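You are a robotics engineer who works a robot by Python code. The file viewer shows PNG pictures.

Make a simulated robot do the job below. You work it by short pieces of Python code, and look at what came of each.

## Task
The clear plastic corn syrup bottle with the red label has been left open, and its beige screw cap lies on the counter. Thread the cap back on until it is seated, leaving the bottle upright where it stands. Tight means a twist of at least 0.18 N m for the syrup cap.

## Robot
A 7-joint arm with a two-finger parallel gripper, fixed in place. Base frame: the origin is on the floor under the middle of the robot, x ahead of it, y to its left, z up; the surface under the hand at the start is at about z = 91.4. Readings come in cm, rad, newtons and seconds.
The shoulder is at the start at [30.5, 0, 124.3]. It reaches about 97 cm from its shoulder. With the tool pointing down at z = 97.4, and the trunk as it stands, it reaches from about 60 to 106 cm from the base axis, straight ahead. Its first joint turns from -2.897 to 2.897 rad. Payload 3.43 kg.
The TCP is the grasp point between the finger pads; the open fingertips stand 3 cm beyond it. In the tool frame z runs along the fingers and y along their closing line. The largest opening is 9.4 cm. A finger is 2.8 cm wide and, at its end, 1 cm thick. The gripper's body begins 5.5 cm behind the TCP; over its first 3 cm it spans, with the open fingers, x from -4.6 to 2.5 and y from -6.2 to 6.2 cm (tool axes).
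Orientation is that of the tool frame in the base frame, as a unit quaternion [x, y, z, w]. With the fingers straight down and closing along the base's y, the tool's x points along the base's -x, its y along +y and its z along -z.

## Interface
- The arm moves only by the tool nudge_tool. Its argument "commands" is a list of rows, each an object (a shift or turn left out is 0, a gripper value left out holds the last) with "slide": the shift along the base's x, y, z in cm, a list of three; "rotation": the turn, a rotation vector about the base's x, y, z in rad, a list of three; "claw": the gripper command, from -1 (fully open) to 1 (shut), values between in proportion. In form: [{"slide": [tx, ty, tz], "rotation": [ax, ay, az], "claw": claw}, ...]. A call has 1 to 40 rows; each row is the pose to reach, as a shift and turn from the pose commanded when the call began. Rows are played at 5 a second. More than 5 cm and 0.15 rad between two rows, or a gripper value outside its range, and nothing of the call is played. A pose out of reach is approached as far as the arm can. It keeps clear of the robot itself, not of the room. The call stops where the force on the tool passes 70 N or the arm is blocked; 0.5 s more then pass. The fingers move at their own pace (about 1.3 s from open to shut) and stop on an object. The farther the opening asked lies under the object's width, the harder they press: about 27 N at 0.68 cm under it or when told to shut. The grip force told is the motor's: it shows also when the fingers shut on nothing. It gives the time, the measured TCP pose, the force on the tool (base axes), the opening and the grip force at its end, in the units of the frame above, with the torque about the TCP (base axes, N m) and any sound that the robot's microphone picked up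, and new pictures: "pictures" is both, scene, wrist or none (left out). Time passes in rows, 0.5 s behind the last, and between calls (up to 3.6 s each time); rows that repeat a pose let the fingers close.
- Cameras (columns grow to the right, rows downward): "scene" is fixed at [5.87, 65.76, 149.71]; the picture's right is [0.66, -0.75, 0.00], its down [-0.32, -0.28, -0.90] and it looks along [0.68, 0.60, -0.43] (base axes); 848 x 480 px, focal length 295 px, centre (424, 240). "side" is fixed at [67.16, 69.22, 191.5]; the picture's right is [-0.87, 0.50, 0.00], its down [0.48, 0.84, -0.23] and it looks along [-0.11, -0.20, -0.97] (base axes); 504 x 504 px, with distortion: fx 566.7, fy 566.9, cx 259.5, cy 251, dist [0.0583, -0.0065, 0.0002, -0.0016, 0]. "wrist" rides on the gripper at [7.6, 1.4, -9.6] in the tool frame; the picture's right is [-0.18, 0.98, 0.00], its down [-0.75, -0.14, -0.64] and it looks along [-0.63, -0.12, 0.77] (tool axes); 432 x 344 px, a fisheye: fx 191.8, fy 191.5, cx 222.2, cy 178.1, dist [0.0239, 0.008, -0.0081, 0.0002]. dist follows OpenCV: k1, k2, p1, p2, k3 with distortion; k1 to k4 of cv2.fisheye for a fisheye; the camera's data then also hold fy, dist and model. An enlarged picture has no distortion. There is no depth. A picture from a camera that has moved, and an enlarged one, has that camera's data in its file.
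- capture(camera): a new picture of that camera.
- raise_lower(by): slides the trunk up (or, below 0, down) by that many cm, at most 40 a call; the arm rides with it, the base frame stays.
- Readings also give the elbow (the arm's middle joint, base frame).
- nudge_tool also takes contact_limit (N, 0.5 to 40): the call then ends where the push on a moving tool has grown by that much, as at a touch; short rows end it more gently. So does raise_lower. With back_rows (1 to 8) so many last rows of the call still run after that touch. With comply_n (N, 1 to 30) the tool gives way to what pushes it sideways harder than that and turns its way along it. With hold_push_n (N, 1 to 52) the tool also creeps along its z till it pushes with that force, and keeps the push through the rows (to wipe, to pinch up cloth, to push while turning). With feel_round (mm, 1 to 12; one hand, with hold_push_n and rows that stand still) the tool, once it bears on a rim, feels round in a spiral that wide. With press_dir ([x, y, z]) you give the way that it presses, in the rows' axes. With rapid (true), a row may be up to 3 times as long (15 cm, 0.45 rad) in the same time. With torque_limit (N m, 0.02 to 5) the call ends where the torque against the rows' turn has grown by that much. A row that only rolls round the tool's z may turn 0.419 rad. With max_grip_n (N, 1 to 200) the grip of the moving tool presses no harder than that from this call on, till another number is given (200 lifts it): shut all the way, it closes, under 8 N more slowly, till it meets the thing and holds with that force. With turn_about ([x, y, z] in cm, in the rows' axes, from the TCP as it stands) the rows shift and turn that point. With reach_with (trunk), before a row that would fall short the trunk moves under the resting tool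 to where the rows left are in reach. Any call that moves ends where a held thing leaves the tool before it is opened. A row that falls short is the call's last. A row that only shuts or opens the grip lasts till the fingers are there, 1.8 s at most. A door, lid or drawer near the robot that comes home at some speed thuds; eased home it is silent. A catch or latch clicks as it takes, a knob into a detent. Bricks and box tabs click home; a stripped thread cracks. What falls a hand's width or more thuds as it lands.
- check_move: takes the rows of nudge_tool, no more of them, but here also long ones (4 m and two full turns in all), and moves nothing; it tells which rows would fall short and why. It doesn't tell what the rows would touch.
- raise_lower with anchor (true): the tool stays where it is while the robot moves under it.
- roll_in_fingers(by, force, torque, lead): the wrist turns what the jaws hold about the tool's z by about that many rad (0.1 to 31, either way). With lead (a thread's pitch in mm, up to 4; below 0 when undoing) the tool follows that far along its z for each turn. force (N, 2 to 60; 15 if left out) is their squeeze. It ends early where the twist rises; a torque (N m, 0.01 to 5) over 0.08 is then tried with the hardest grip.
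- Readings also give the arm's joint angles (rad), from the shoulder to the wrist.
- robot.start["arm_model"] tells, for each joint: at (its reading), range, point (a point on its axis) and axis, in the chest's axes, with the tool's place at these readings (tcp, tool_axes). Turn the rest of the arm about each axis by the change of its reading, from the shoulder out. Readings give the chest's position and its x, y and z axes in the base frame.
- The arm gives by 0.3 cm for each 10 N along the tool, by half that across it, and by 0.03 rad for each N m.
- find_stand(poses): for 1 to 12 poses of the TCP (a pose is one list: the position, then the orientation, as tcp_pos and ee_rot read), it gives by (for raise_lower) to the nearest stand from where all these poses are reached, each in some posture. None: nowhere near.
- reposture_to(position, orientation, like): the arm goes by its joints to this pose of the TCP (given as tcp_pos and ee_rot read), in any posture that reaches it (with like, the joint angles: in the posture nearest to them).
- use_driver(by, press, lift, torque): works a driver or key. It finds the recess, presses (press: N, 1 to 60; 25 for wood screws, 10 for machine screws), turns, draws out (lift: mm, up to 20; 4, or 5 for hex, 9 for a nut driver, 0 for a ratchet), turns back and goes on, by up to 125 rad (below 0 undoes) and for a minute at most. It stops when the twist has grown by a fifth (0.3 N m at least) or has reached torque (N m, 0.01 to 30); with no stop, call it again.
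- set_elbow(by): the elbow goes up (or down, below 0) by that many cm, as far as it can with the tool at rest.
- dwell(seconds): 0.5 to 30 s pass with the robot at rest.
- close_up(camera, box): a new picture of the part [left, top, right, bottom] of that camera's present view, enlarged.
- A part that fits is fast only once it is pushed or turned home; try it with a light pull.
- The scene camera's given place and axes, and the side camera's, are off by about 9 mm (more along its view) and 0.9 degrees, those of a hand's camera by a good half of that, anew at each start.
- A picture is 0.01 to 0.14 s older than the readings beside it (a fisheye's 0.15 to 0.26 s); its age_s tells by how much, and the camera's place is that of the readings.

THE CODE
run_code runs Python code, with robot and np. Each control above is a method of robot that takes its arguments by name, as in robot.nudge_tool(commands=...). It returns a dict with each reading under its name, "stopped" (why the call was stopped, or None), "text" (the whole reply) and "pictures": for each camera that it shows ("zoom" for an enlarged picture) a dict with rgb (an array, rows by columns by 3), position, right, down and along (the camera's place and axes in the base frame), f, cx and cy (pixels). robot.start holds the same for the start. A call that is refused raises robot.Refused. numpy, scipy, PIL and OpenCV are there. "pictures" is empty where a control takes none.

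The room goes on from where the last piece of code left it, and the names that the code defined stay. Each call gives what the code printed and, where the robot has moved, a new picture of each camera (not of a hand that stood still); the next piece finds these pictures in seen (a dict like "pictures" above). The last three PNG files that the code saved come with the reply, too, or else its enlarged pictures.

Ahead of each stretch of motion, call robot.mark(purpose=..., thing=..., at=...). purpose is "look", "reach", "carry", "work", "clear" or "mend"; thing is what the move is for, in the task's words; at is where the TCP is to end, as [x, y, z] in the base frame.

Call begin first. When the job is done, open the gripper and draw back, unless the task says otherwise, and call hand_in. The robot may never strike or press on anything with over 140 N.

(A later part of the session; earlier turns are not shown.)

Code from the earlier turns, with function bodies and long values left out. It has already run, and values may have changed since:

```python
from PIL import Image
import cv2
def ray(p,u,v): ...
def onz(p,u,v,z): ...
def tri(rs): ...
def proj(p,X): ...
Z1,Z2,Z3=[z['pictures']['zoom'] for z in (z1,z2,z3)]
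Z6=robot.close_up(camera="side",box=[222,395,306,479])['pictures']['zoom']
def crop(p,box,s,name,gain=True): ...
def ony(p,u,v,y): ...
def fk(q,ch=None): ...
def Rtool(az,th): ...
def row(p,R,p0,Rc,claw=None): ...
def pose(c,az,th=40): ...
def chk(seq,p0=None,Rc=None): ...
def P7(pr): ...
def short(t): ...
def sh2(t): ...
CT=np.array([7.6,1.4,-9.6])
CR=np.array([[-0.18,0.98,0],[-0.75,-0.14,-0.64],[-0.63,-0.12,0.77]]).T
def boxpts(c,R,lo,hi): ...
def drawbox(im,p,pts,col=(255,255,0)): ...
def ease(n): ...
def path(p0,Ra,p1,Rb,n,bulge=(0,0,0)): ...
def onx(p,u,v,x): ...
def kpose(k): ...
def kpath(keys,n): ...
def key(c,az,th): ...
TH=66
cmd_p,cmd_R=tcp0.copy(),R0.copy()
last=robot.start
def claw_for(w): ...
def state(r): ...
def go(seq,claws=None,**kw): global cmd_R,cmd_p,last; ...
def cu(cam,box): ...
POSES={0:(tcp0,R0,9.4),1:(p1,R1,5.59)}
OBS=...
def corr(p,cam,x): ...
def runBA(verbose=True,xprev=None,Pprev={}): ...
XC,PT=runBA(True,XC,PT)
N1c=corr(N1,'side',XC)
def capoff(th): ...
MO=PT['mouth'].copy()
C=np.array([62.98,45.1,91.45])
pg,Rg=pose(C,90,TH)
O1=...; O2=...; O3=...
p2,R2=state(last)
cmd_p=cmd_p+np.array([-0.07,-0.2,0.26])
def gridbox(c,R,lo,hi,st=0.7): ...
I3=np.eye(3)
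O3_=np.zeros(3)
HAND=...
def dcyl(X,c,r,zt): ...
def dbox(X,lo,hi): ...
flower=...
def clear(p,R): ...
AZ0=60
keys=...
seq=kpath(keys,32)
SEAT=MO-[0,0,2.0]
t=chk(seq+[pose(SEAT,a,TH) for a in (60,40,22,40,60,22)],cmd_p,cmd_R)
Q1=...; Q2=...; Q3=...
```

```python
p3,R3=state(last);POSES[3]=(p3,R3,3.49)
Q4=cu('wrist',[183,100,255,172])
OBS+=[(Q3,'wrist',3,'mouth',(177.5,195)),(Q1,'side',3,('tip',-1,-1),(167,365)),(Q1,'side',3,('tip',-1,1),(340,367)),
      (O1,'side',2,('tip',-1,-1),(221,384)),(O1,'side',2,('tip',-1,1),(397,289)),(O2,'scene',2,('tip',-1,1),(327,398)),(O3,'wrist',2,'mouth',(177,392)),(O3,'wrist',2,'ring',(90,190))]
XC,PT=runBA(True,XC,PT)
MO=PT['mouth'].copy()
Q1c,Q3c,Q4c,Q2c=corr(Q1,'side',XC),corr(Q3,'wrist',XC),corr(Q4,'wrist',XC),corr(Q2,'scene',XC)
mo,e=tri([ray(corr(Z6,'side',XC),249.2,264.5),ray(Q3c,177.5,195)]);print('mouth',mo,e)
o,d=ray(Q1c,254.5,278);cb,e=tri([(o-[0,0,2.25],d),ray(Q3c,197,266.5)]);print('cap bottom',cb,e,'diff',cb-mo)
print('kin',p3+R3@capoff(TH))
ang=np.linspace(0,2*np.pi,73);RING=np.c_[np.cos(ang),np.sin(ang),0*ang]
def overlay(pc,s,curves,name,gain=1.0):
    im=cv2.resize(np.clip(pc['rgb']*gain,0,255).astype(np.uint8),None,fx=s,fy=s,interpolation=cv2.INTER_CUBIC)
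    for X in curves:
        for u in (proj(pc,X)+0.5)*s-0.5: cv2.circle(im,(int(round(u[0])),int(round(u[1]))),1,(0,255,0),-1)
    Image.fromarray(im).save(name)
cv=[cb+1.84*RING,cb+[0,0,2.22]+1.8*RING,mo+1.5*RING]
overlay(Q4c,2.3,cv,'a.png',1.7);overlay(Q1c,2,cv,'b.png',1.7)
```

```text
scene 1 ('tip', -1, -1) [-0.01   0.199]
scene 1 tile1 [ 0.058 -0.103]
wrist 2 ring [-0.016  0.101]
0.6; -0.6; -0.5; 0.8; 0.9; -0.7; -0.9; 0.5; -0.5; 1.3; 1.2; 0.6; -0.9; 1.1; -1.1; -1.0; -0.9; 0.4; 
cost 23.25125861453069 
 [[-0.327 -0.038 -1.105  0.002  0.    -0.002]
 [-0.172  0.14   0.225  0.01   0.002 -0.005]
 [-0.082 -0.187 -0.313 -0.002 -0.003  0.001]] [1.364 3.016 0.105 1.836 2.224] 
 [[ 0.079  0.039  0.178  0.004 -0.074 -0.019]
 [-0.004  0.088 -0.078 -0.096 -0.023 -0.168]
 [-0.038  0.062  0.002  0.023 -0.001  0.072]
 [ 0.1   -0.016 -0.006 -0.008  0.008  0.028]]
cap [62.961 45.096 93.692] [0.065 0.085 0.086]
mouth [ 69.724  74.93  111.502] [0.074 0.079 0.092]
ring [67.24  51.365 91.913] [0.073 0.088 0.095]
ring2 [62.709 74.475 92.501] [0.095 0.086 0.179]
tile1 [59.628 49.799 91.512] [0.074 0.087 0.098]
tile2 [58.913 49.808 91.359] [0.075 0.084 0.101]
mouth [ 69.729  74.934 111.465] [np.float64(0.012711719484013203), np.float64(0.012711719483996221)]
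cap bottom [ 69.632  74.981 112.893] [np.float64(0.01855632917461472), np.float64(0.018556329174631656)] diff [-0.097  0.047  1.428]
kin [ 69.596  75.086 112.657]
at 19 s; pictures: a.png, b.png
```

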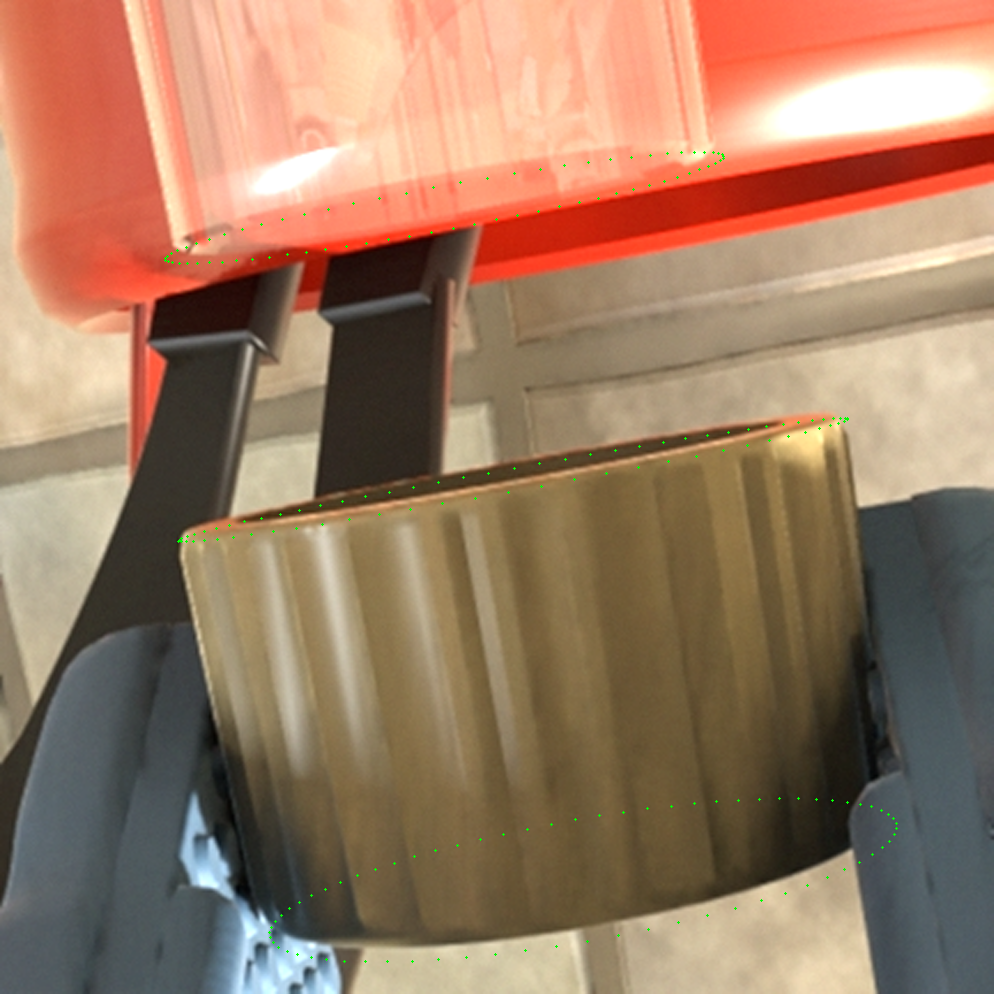

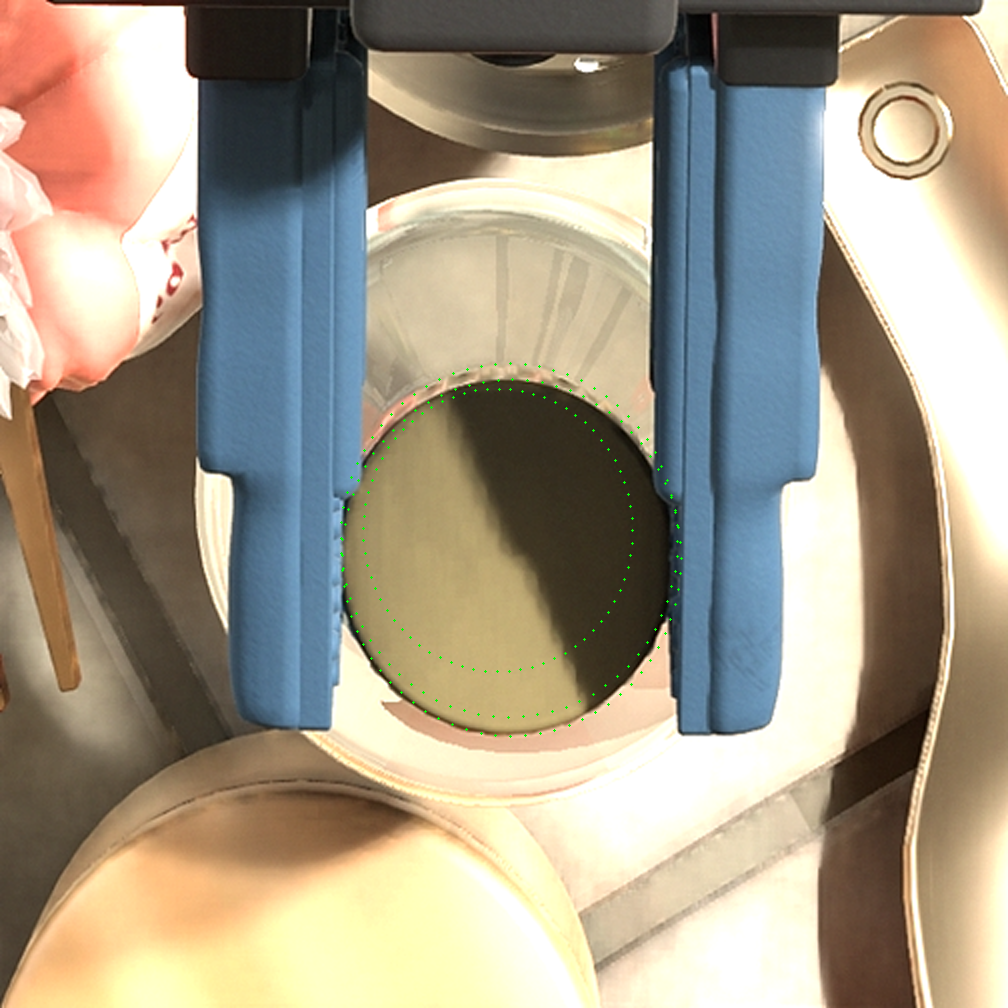

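```python
a=np.hstack([Z6['rgb'][170:380,160:350],Q1['rgb'][170:380,160:350]])
Image.fromarray(cv2.resize(a,None,fx=3.4,fy=3.4,interpolation=cv2.INTER_CUBIC)).save('a.png')
print(Q4c['position'])
```

```text
[ 61.556  63.793 112.456]
at 19 s; pictures: a.png
```

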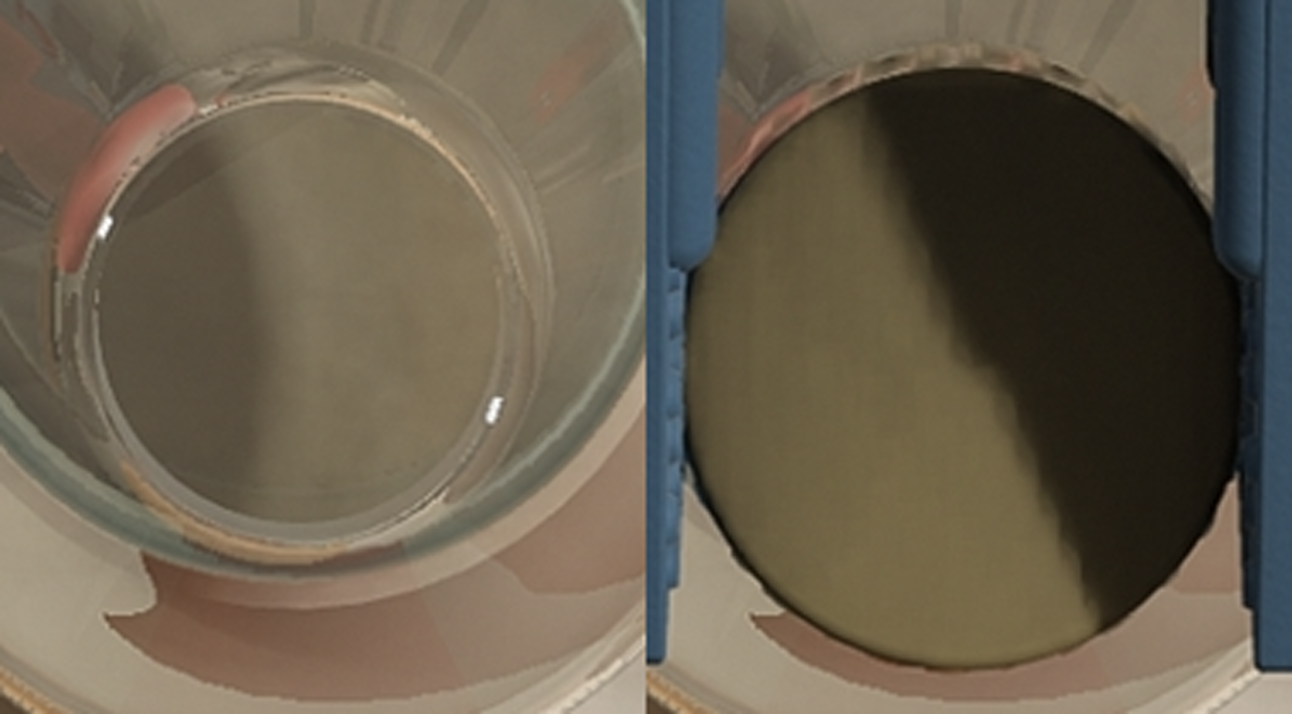

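```python
def capoff(th):
    return Rtool(0,th).T@np.array([1.63,0,-2.9])
AX=cmd_p+cmd_R@capoff(TH)+np.array([0.10,-0.045,0])
ZTOP=AX[2]; print(AX)
dzs=[0.25,0.6,0.9,1.1]+list(np.arange(1.22,3.66,0.12))
seq=[pose(AX-[0,0,dz],AZ0,TH) for dz in dzs]
cmd_before=cmd_p.copy()
robot.mark(purpose="carry",thing="beige screw cap onto the corn syrup bottle",at=[float(x) for x in pose(AX-[0,0,3.1],AZ0,TH)[0]])
r=go(seq,contact_limit=3)
def look3():
    global V1,V2,V3
    V1=cu('side',[222,395,306,479]);V2=cu('scene',[535,270,635,370]);V3=cu('wrist',[170,70,280,180])
    print('tcp by cam',V3['position']-state(last)[1]@CT)
look3()
```

```text
[ 69.833  74.84  112.994]
clock: 23.5
tcp_pos: [68.89, 73.5, 112.95]
ee_rot: [-0.418, 0.728, 0.273, 0.47]
force: [-0.1, 0.4, 1.2]
torque: [0.0, 0.01, -0.01]
width: 3.49
gripper_force: 27.0
joint angles: [-1.709, 1.312, 1.285, 1.358, -0.485, -0.88, -0.831]
elbow: [29.09, 39.26, 115.18]
joints allow a turn about the tool's z of: [1.745, -0.175]
trunk travel left (down, up): [-35.9, 13.1]
chest position: [30.48, 0.17, 124.18]
chest axes: [[1.0, 0.0, -0.0012], [0.0, 1.0, -0.0014], [0.0012, 0.0014, 1.0]]
stopped in row 21: the force on the tool changed by as much as was asked; the commanded pose now lies on the row's line, as far along as the tool got
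err [-0.128  0.072  0.676] [-0.     0.005 -0.002]
tcp by cam [ 68.846  73.389 112.979]
at 24 s; pictures: scene, wrist, side, 964_zoom.png, 965_zoom.png, 966_zoom.png
```

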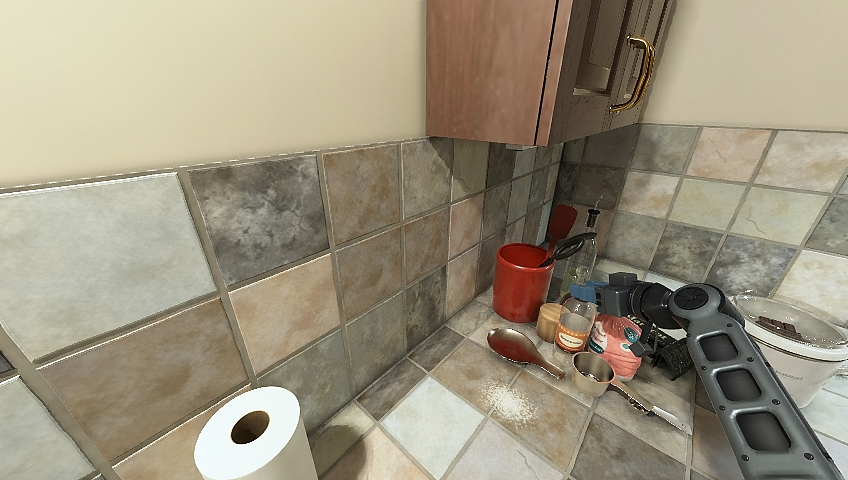

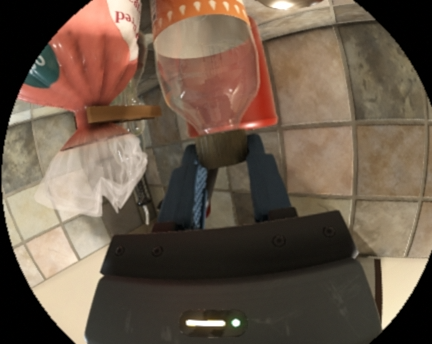

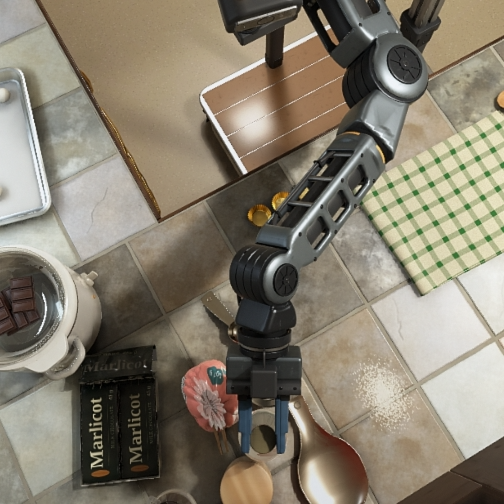

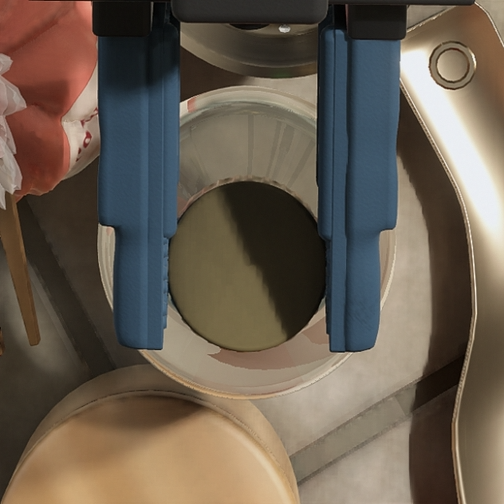

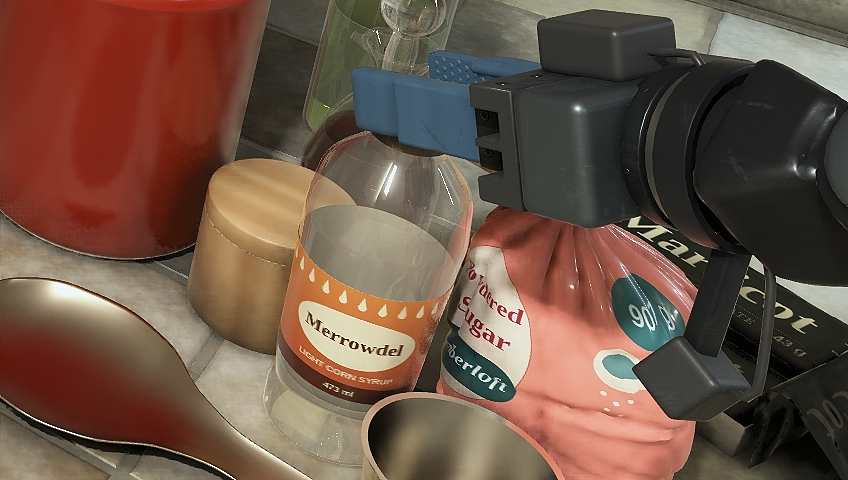

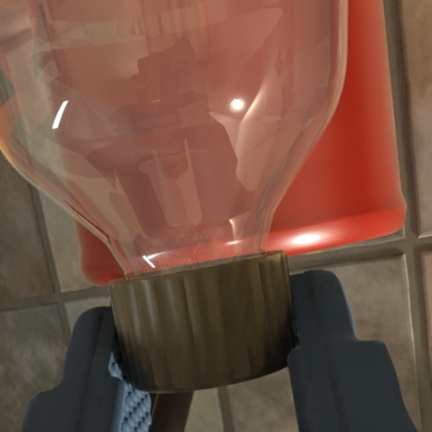

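```python
AX[2]=ZTOP-2.8
cmd_p,cmd_R=pose(AX,AZ0,TH)
def gray(p): return cv2.GaussianBlur(p['rgb'].astype(np.float32).mean(2),(0,0),0.8)
def shift(a,b,box,m=14):
    A,Bm=gray(a),gray(b);l,t,r_,bt=box
    res=cv2.matchTemplate(Bm[t-m:bt+m,l-m:r_+m],A[t:bt,l:r_],cv2.TM_CCOEFF_NORMED)
    j,i=np.unravel_index(res.argmax(),res.shape)
    if 0<i<2*m and 0<j<2*m:
        dx=0.5*(res[j,i-1]-res[j,i+1])/(res[j,i-1]-2*res[j,i]+res[j,i+1]);dy=0.5*(res[j-1,i]-res[j+1,i])/(res[j-1,i]-2*res[j,i]+res[j+1,i])
    else: dx=dy=0
    return np.array([i-m+dx,j-m+dy,res.max()])
def warp(src,dst):
    s=dst['f']/src['f'];M=np.array([[s,0,dst['cx']-s*src['cx']],[0,s,dst['cy']-s*src['cy']]])
    q=dict(dst);q['rgb']=cv2.warpAffine(src['rgb'],M,dst['rgb'].shape[1::-1],flags=cv2.INTER_CUBIC);return q
REF2=warp(Z1,V2)
print('label',shift(REF2,V2,(305,305,405,365)),'crock',shift(REF2,V2,(150,150,260,270)),'low label',shift(REF2,V2,(300,352,395,400)))
print('side top edge',shift(Q1,V1,(190,80,310,118)),'bottom edge',shift(Q1,V1,(175,378,320,410)),'ring',shift(Q1,V1,(425,35,480,90)))
a=np.hstack([Q1['rgb'][70:420,90:410],V1['rgb'][70:420,90:410]])
Image.fromarray(cv2.resize(a,None,fx=2,fy=2,interpolation=cv2.INTER_CUBIC)).save('a.png')
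print(proj(corr(V1,'side',XC),[[mo[0],mo[1],112.35]]))
```

```text
label [1.326 1.151 0.979] crock [0.165 0.212 0.998] low label [0.977 1.137 0.989]
side top edge [-0.547 -2.728  0.969] bottom edge [-1.198 -3.474  0.981] ring [-0.017 -0.01   1.   ]
[[249.019 267.627]]
at 24 s; pictures: a.png
```

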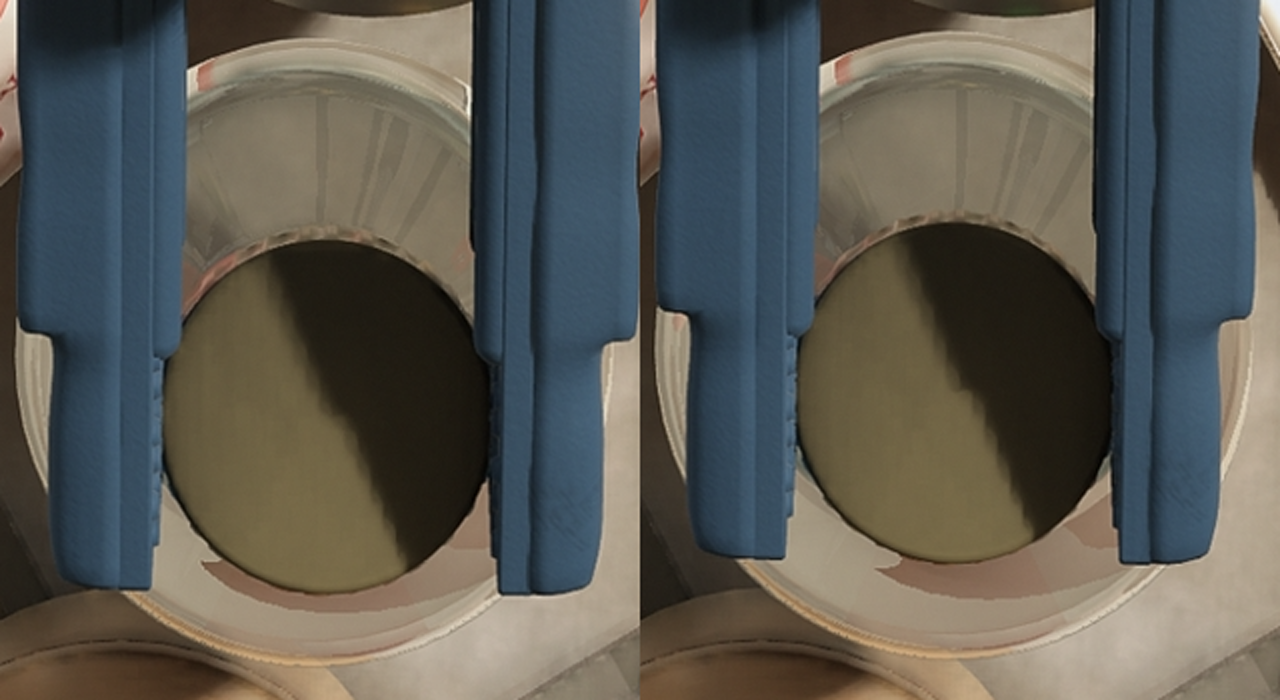

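```python
AZ1=21
AX[:2]+=[0.0,0.03]
def azof(R): return np.degrees(np.arctan2(-R[0,1],R[1,1]))
def axis_torque(r):
    p,R=state(r);return (np.array(r['torque'])-np.cross(R@capoff(TH)/100,r['force']))
TURN=0
def stroke(a0,a1,n=8,push=8,tl=0.25):
    global cmd_p,cmd_R,TURN
    s=np.arange(1,n+1)/n; s=s-np.sin(2*np.pi*s)/(2*np.pi)*0.35
    seq=[pose(AX,a0+(a1-a0)*k,TH) for k in s]
    t=chk(seq,cmd_p,cmd_R)
    if not t.startswith('every'): print(t);return None
    robot.mark(purpose="work",thing="beige screw cap",at=[float(x) for x in seq[-1][0]])
    r=go(seq,hold_push_n=push,press_dir=[0,0,-1],torque_limit=tl)
    a=azof(state(r)[1]);TURN+=a0-a
    cmd_p,cmd_R=pose(AX,a1 if r['stopped'] is None else a,TH)
    print('az',round(a,1),'total',round(TURN),'axis torque',axis_torque(r))
    return r
def check():
    look3()
    print('label',shift(REF2,V2,(305,305,405,365),25),'side top',shift(Q1,V1,(190,80,250,118)),'bottom',shift(Q1,V1,(250,378,320,410)))
r=stroke(AZ0,AZ1)
check()
```

```text
clock: 25.5
tcp_pos: [68.36, 74.38, 112.98]
ee_rot: [-0.153, 0.823, 0.1, 0.537]
force: [0.2, 0.6, 9.3]
torque: [0.1, -0.08, 0.02]
width: 3.49
gripper_force: 27.4
joint angles: [-1.712, 1.335, 1.185, 1.002, -1.763, -0.728, 0.658]
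elbow: [28.37, 39.63, 116.31]
joints allow a turn about the tool's z of: [2.269, -4.014]
trunk travel left (down, up): [-35.9, 13.1]
chest position: [30.47, 0.15, 124.19]
chest axes: [[1.0, 0.0, -0.001], [0.0, 1.0, -0.0013], [0.001, 0.0013, 1.0]]
err [ 0.049  0.095 -0.114] [ 0.002 -0.004  0.001]
az 21.1 total 39 axis torque [0.028 0.068 0.012]
tcp by cam [ 68.219  74.363 113.01 ]
label [-5.358 -3.832  0.49 ] side top [-14.      0.      0.248] bottom [14.    14.     0.533]
at 26 s; pictures: scene, wrist, side, 970_zoom.png, 971_zoom.png, 972_zoom.png
```

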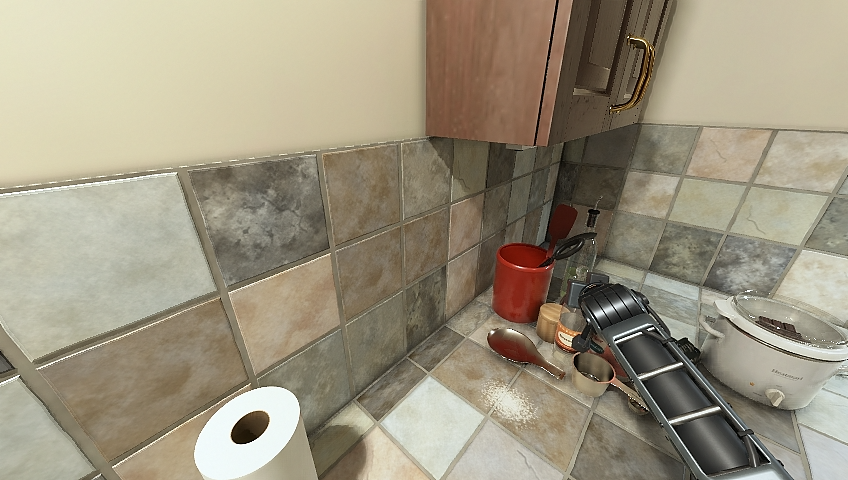

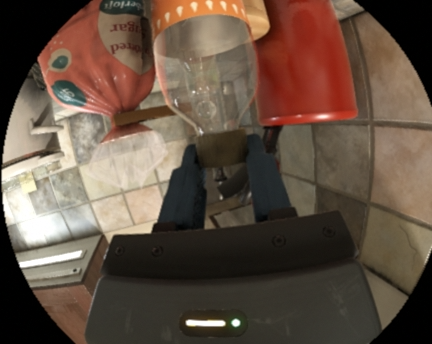

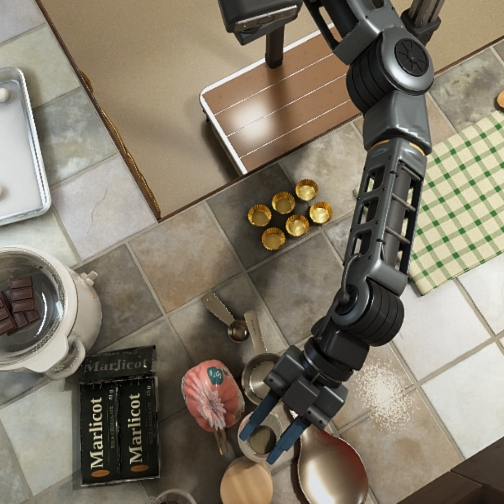

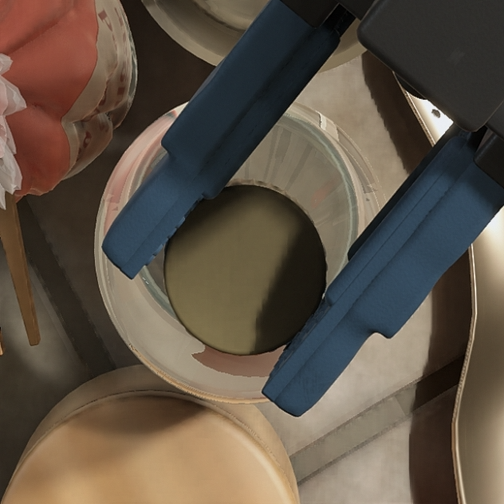

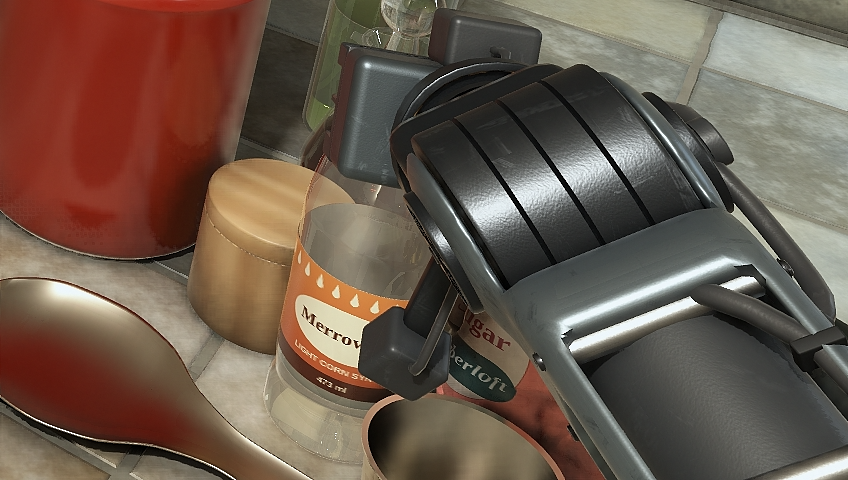

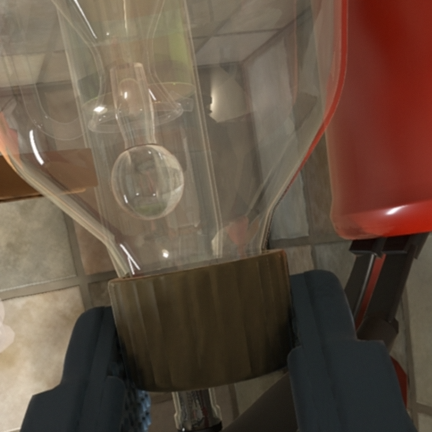

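```python
def bpose(a,dz=0):
    k=(60-a)/39.
    return pose(AX+np.array([-0.02-0.07*k,0.015-0.02*k,dz]),a,TH)
AZ0=61
def back(a0,a1,lift=0.10,n=7,close=True):
    s=np.arange(1,n+1)/n; s=s-np.sin(2*np.pi*s)/(2*np.pi)*0.35
    seq=[(cmd_p,cmd_R)]+[bpose(a0+(a1-a0)*k,lift*k) for k in s];cl=[claw_for(4.6)]*len(seq)
    if close: seq.append(seq[-1]);cl.append(1)
    t=chk(seq,cmd_p,cmd_R)
    if not t.startswith('every'): print(t);return None
    robot.mark(purpose="work",thing="beige screw cap",at=[float(x) for x in seq[-1][0]])
    r=go(seq,cl);AX[2]+=lift
    return r
r=back(AZ1,AZ0,lift=0.05,close=False)
check()
```

```text
clock: 28.7
tcp_pos: [68.93, 73.41, 112.53]
ee_rot: [-0.426, 0.722, 0.276, 0.47]
force: [-0.3, 0.9, -0.7]
torque: [0.02, 0.01, -0.01]
width: 4.6
gripper_force: 0.0
joint angles: [-1.712, 1.339, 1.335, 1.36, -0.473, -0.873, -0.906]
elbow: [28.91, 39.81, 116.04]
joints allow a turn about the tool's z of: [1.571, -0.175]
trunk travel left (down, up): [-35.9, 13.1]
chest position: [30.63, 0.24, 124.41]
chest axes: [[1.0, 0.0002, -0.0013], [-0.0002, 1.0, -0.0014], [0.0013, 0.0014, 1.0]]
err [-0.094 -0.049 -0.614] [ 0.    -0.002  0.   ]
tcp by cam [ 69.036  73.477 112.624]
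label [-5.078 -3.474  0.818] side top [-2.829  0.997  0.997] bottom [-2.715  1.001  0.978]
at 29 s; pictures: scene, wrist, side, 976_zoom.png, 977_zoom.png, 978_zoom.png
```

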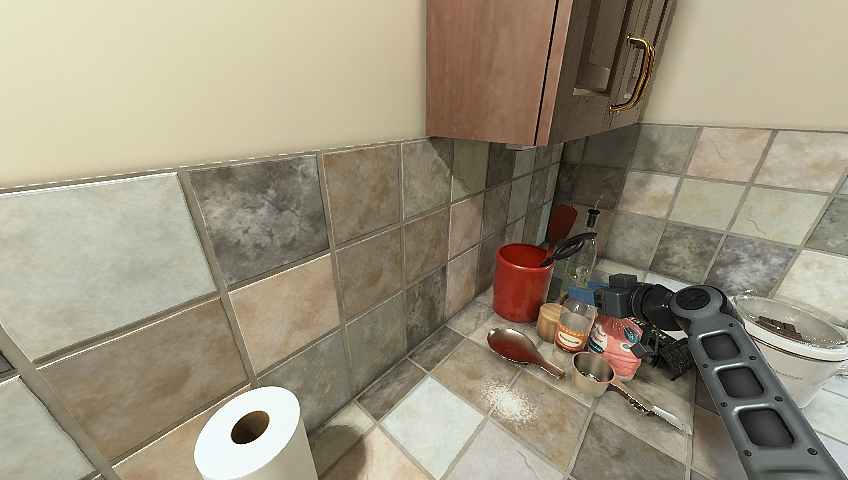

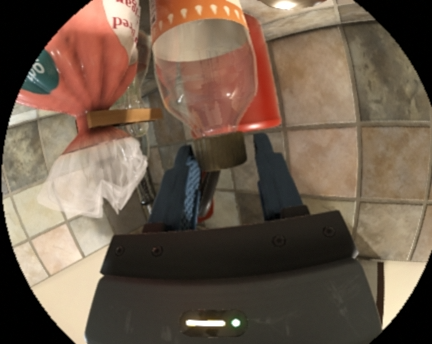

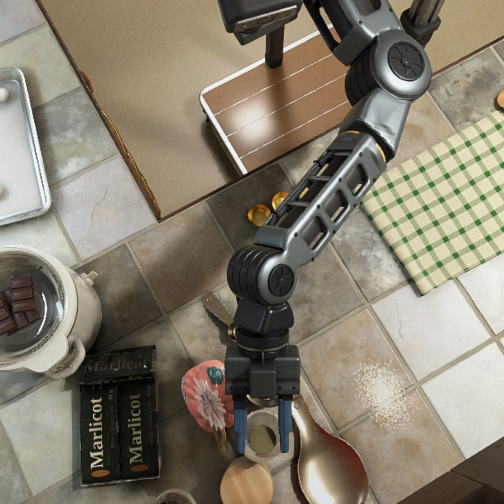

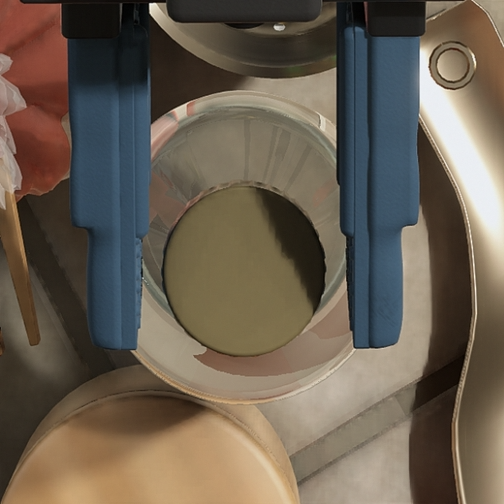

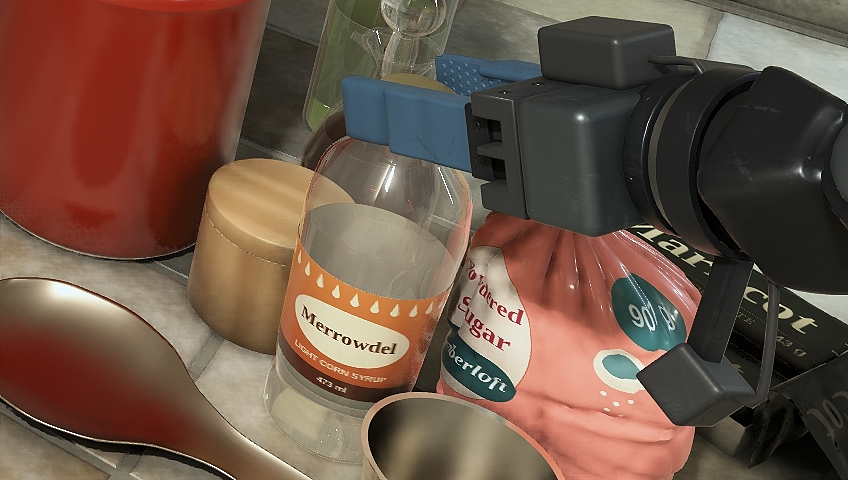

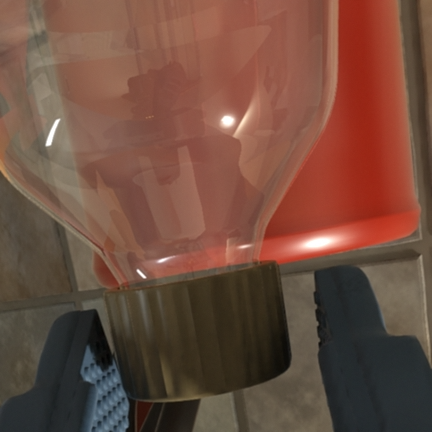

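```python
def bpose(a,dz=0):
    k=(61-a)/40.
    return pose(AX+np.array([0.03-0.03*k,0.10-0.08*k,dz]),a,TH)
def stroke(a0,a1,n=8,push=8,tl=0.25):
    global cmd_p,cmd_R,TURN
    s=np.arange(0,n+1)/n; s=s-np.sin(2*np.pi*s)/(2*np.pi)*0.35
    seq=[bpose(a0+(a1-a0)*k) for k in s]
    t=chk(seq,cmd_p,cmd_R)
    if not t.startswith('every'): print(t);return None
    robot.mark(purpose="work",thing="beige screw cap",at=[float(x) for x in seq[-1][0]])
    r=go(seq,hold_push_n=push,press_dir=[0,0,-1],torque_limit=tl)
    a=azof(state(r)[1]);TURN+=a0-a
    cmd_p,cmd_R=bpose(a1 if r['stopped'] is None else a)
    print('az',round(a,1),'total',round(TURN),'axis torque',axis_torque(r))
    return r
def check():
    look3()
    print('label',shift(REF2,V2,(305,305,350,352),30))
V3a=V3
AX[2]+=0.2
r=go([bpose(AZ0),bpose(AZ0)],[claw_for(4.6),1])
r=stroke(AZ0,AZ1,push=12)
check()
```

```text
clock: 30.0
tcp_pos: [69.0, 73.5, 112.75]
ee_rot: [-0.427, 0.723, 0.276, 0.468]
force: [0.0, -0.2, -0.5]
torque: [-0.02, 0.03, 0.01]
width: 3.49
gripper_force: 27.6
joint angles: [-1.709, 1.344, 1.333, 1.353, -0.482, -0.876, -0.901]
elbow: [28.76, 39.55, 116.04]
joints allow a turn about the tool's z of: [1.571, -0.175]
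trunk travel left (down, up): [-35.9, 13.1]
chest position: [30.63, 0.24, 124.41]
chest axes: [[1.0, 0.0, -0.0012], [0.0, 1.0, -0.0015], [0.0012, 0.0015, 1.0]]
err [-0.072 -0.044 -0.594] [-0.003  0.001  0.002]
clock: 32.7
tcp_pos: [68.33, 74.37, 112.74]
ee_rot: [-0.153, 0.822, 0.1, 0.539]
force: [1.0, -1.3, 12.9]
torque: [0.07, -0.14, 0.01]
width: 3.49
gripper_force: 27.1
joint angles: [-1.721, 1.346, 1.22, 1.002, -1.805, -0.703, 0.672]
elbow: [28.09, 39.67, 116.59]
joints allow a turn about the tool's z of: [2.269, -4.014]
trunk travel left (down, up): [-35.9, 13.1]
chest position: [30.58, 0.19, 124.43]
chest axes: [[1.0, 0.0, -0.0009], [0.0, 1.0, -0.0011], [0.0009, 0.0011, 1.0]]
err [ 0.019  0.065 -0.604] [ 0.003 -0.008  0.001]
az 21.1 total 79 axis torque [0.031 0.088 0.036]
tcp by cam [ 68.256  74.399 112.773]
label [-4.752 -3.308  0.88 ]
at 33 s; pictures: scene, wrist, side, 983_zoom.png, 984_zoom.png, 985_zoom.png
```

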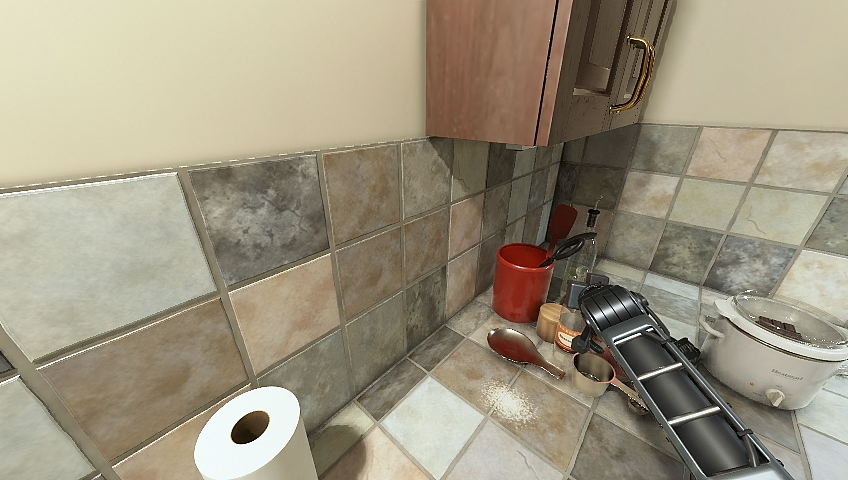

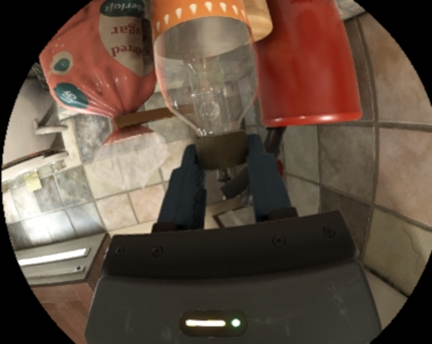

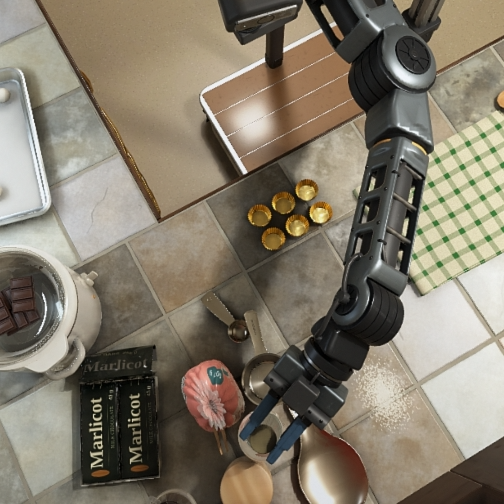

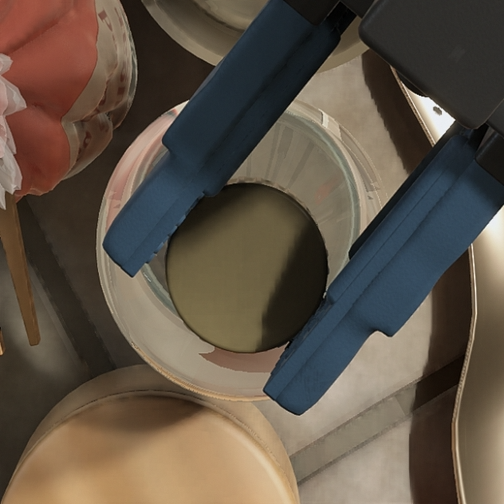

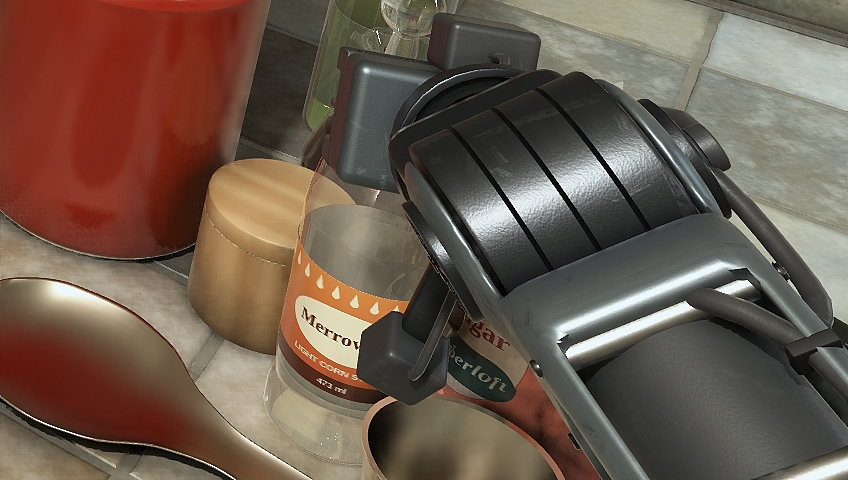

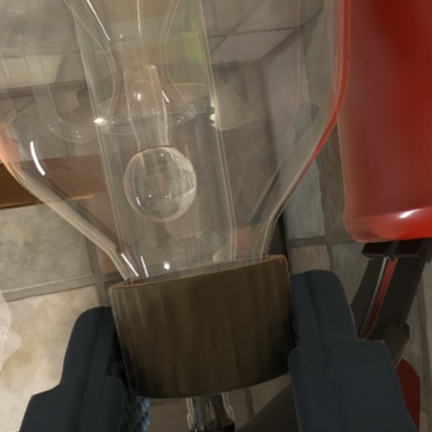

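```python
def back(a0,a1,lift,n=7,close=True):
    s=np.arange(1,n+1)/n; s=s-np.sin(2*np.pi*s)/(2*np.pi)*0.35
    up=(cmd_p+[0,0,lift],cmd_R)
    seq=[up,up]+[bpose(a0+(a1-a0)*k,lift) for k in s];cl=[1]+[claw_for(4.6)]*(len(seq)-1)
    if close: seq.append(seq[-1]);cl.append(1)
    t=chk(seq,cmd_p,cmd_R)
    if not t.startswith('every'): print(t);return None
    robot.mark(purpose="work",thing="beige screw cap",at=[float(x) for x in seq[-1][0]])
    r=go(seq,cl);AX[2]+=lift
    return r
def go(seq,claws=None,**kw):
    global cmd_p,cmd_R,last
    if claws is None or np.isscalar(claws): claws=[claws]*len(seq)
    rows=[row(p,R,cmd_p,cmd_R,c) for (p,R),c in zip(seq,claws)]
    r=robot.nudge_tool(commands=rows,**kw); last=r
    p,R=state(r)
    print(' | '.join(l for l in r['text'].split('\n') if not l.startswith(('chest','trunk','joint','ee_rot'))))
    if r['stopped'] is None and 'hold_push_n' not in kw: cmd_p,cmd_R=np.array(seq[-1][0]),seq[-1][1]
    else: cmd_p,cmd_R=p,R
    return r
def cycle(lift,push=12,tl=0.25):
    z0=last['tcp_pos'][2]
    r=back(AZ1,AZ0,lift)
    if r is None or r['stopped'] or abs(r['tcp_pos'][2]-z0)>0.3 or abs(r['width']-3.49)>0.15: print('HALT');return False
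    r=stroke(AZ0,AZ1,push=push,tl=tl)
    return r is not None and r['stopped'] is None and axis_torque(r)[2]<0.12
for i in range(2):
    if not cycle(0.45): break
check()
```

```text
clock: 36.2 | tcp_pos: [69.1, 73.62, 112.76] | force: [0.7, 0.7, 0.4] | torque: [0.02, -0.07, -0.02] | width: 3.44 | gripper_force: 26.9 | elbow: [28.53, 39.82, 117.28]
clock: 38.5 | tcp_pos: [68.28, 74.4, 112.56] | force: [1.5, 0.4, 10.7] | torque: [0.07, -0.18, 0.02] | width: 3.44 | gripper_force: 26.8 | elbow: [27.87, 39.81, 117.48]
az 21.3 total 119 axis torque [-0.005  0.028  0.023]
clock: 42.3 | tcp_pos: [69.04, 73.6, 112.37] | force: [0.0, -0.1, 1.0] | torque: [-0.05, -0.03, 0.02] | width: 3.51 | gripper_force: 26.8 | elbow: [28.47, 40.03, 117.9]
clock: 44.5 | tcp_pos: [68.22, 74.38, 112.34] | force: [0.7, -0.5, 10.5] | torque: [-0.25, -0.09, -0.02] | width: 3.51 | gripper_force: 26.6 | elbow: [28.06, 39.99, 117.82]
az 21.1 total 158 axis torque [-0.297  0.092 -0.008]
tcp by cam [ 68.241  74.415 112.438]
label [-5.602 -3.261  0.849]
at 45 s; pictures: scene, wrist, side, 995_zoom.png, 996_zoom.png, 997_zoom.png
```

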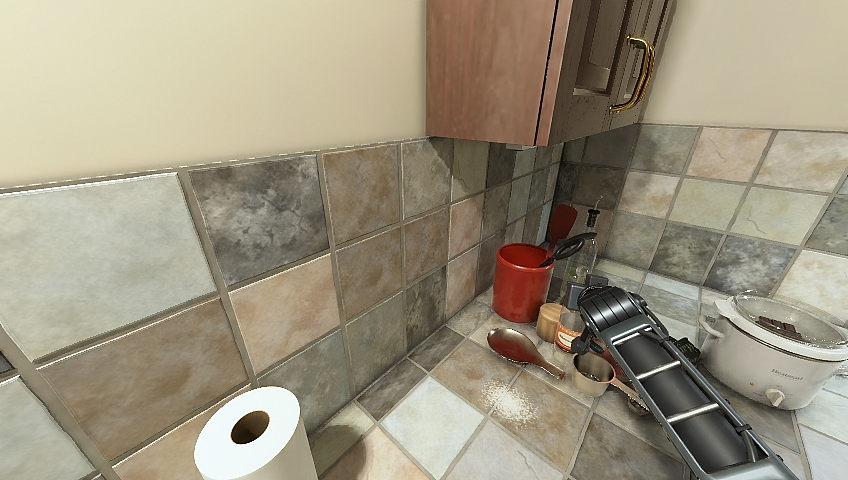

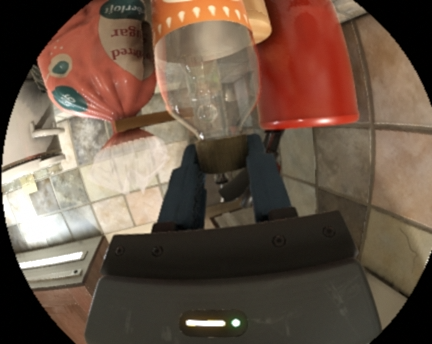

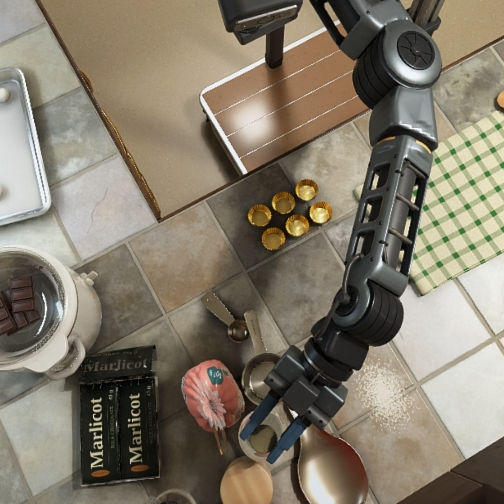

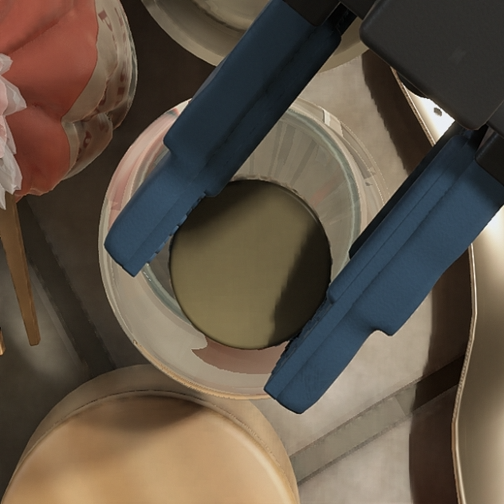

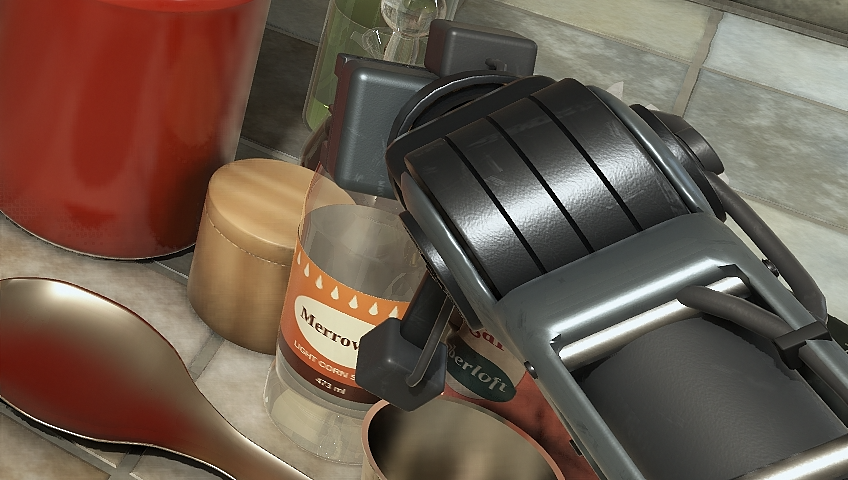

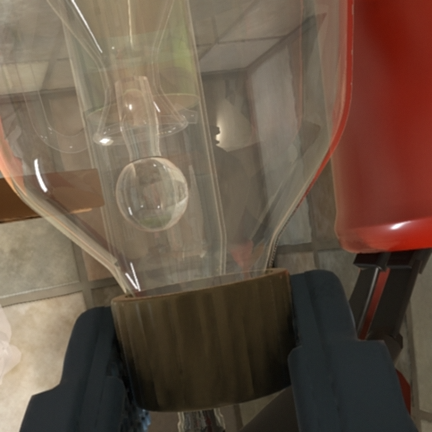

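```python
ZG=112.85
def cycle(push=12,tl=0.25,n=8):
    z0=last['tcp_pos'][2]
    lift=ZG-z0+0.048*last['force'][2]
    r=back(azof(cmd_R),AZ0,min(lift,0.04*last['force'][2]),extra=max(0,lift-0.04*last['force'][2]))
    if r is None or r['stopped'] or abs(r['tcp_pos'][2]-ZG)>0.35 or abs(r['width']-3.49)>0.15: print('HALT');return False
    r=stroke(AZ0,AZ1,push=push,tl=tl,n=n)
    return r is not None and r['stopped'] is None and axis_torque(r)[2]<0.12 and np.abs(axis_torque(r)[:2]).max()<0.22
def back(a0,a1,lift,n=7,close=True,extra=0):
    s=np.arange(1,n+1)/n; s=s-np.sin(2*np.pi*s)/(2*np.pi)*0.35
    up=(cmd_p+[0,0,lift],cmd_R)
    seq=[up,up]+[bpose(a0+(a1-a0)*k,lift+extra*min(1,3*k)) for k in s];cl=[1]+[claw_for(4.6)]*(len(seq)-1)
    if close: seq.append(seq[-1]);cl.append(1)
    t=chk(seq,cmd_p,cmd_R)
    if not t.startswith('every'): print(t);return None
    robot.mark(purpose="work",thing="beige screw cap",at=[float(x) for x in seq[-1][0]])
    r=go(seq,cl);AX[2]+=lift+extra
    return r
AX[:2]+=[0.0,0.0]
for i in range(2):
    if not cycle(): break
check()
```

```text
clock: 48.5 | tcp_pos: [68.97, 73.47, 112.96] | force: [0.5, -0.3, 0.8] | torque: [0.0, -0.03, 0.0] | width: 3.48 | gripper_force: 26.8 | elbow: [27.9, 40.08, 119.55]
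clock: 51.1 | tcp_pos: [68.3, 74.4, 112.85] | force: [0.9, -1.0, 12.0] | torque: [0.1, -0.08, 0.0] | width: 3.48 | gripper_force: 26.7 | elbow: [27.75, 39.41, 117.95]
az 21.3 total 198 axis torque [0.058 0.131 0.021]
clock: 54.7 | tcp_pos: [68.96, 73.5, 112.88] | force: [-0.6, -0.8, -0.6] | torque: [-0.01, 0.02, 0.01] | width: 3.48 | gripper_force: 26.4 | elbow: [28.13, 40.01, 120.6]
clock: 57.0 | tcp_pos: [68.29, 74.27, 112.76] | force: [2.0, -2.4, 12.9] | torque: [-0.05, -0.23, -0.01] | width: 3.48 | gripper_force: 27.5 | elbow: [27.51, 39.86, 118.87]
az 21.2 total 238 axis torque [-0.058  0.028  0.039]
tcp by cam [ 68.061  74.261 112.785]
label [-5.445 -4.111  0.834]
at 57 s; pictures: scene, wrist, side, 1007_zoom.png, 1008_zoom.png, 1009_zoom.png
```

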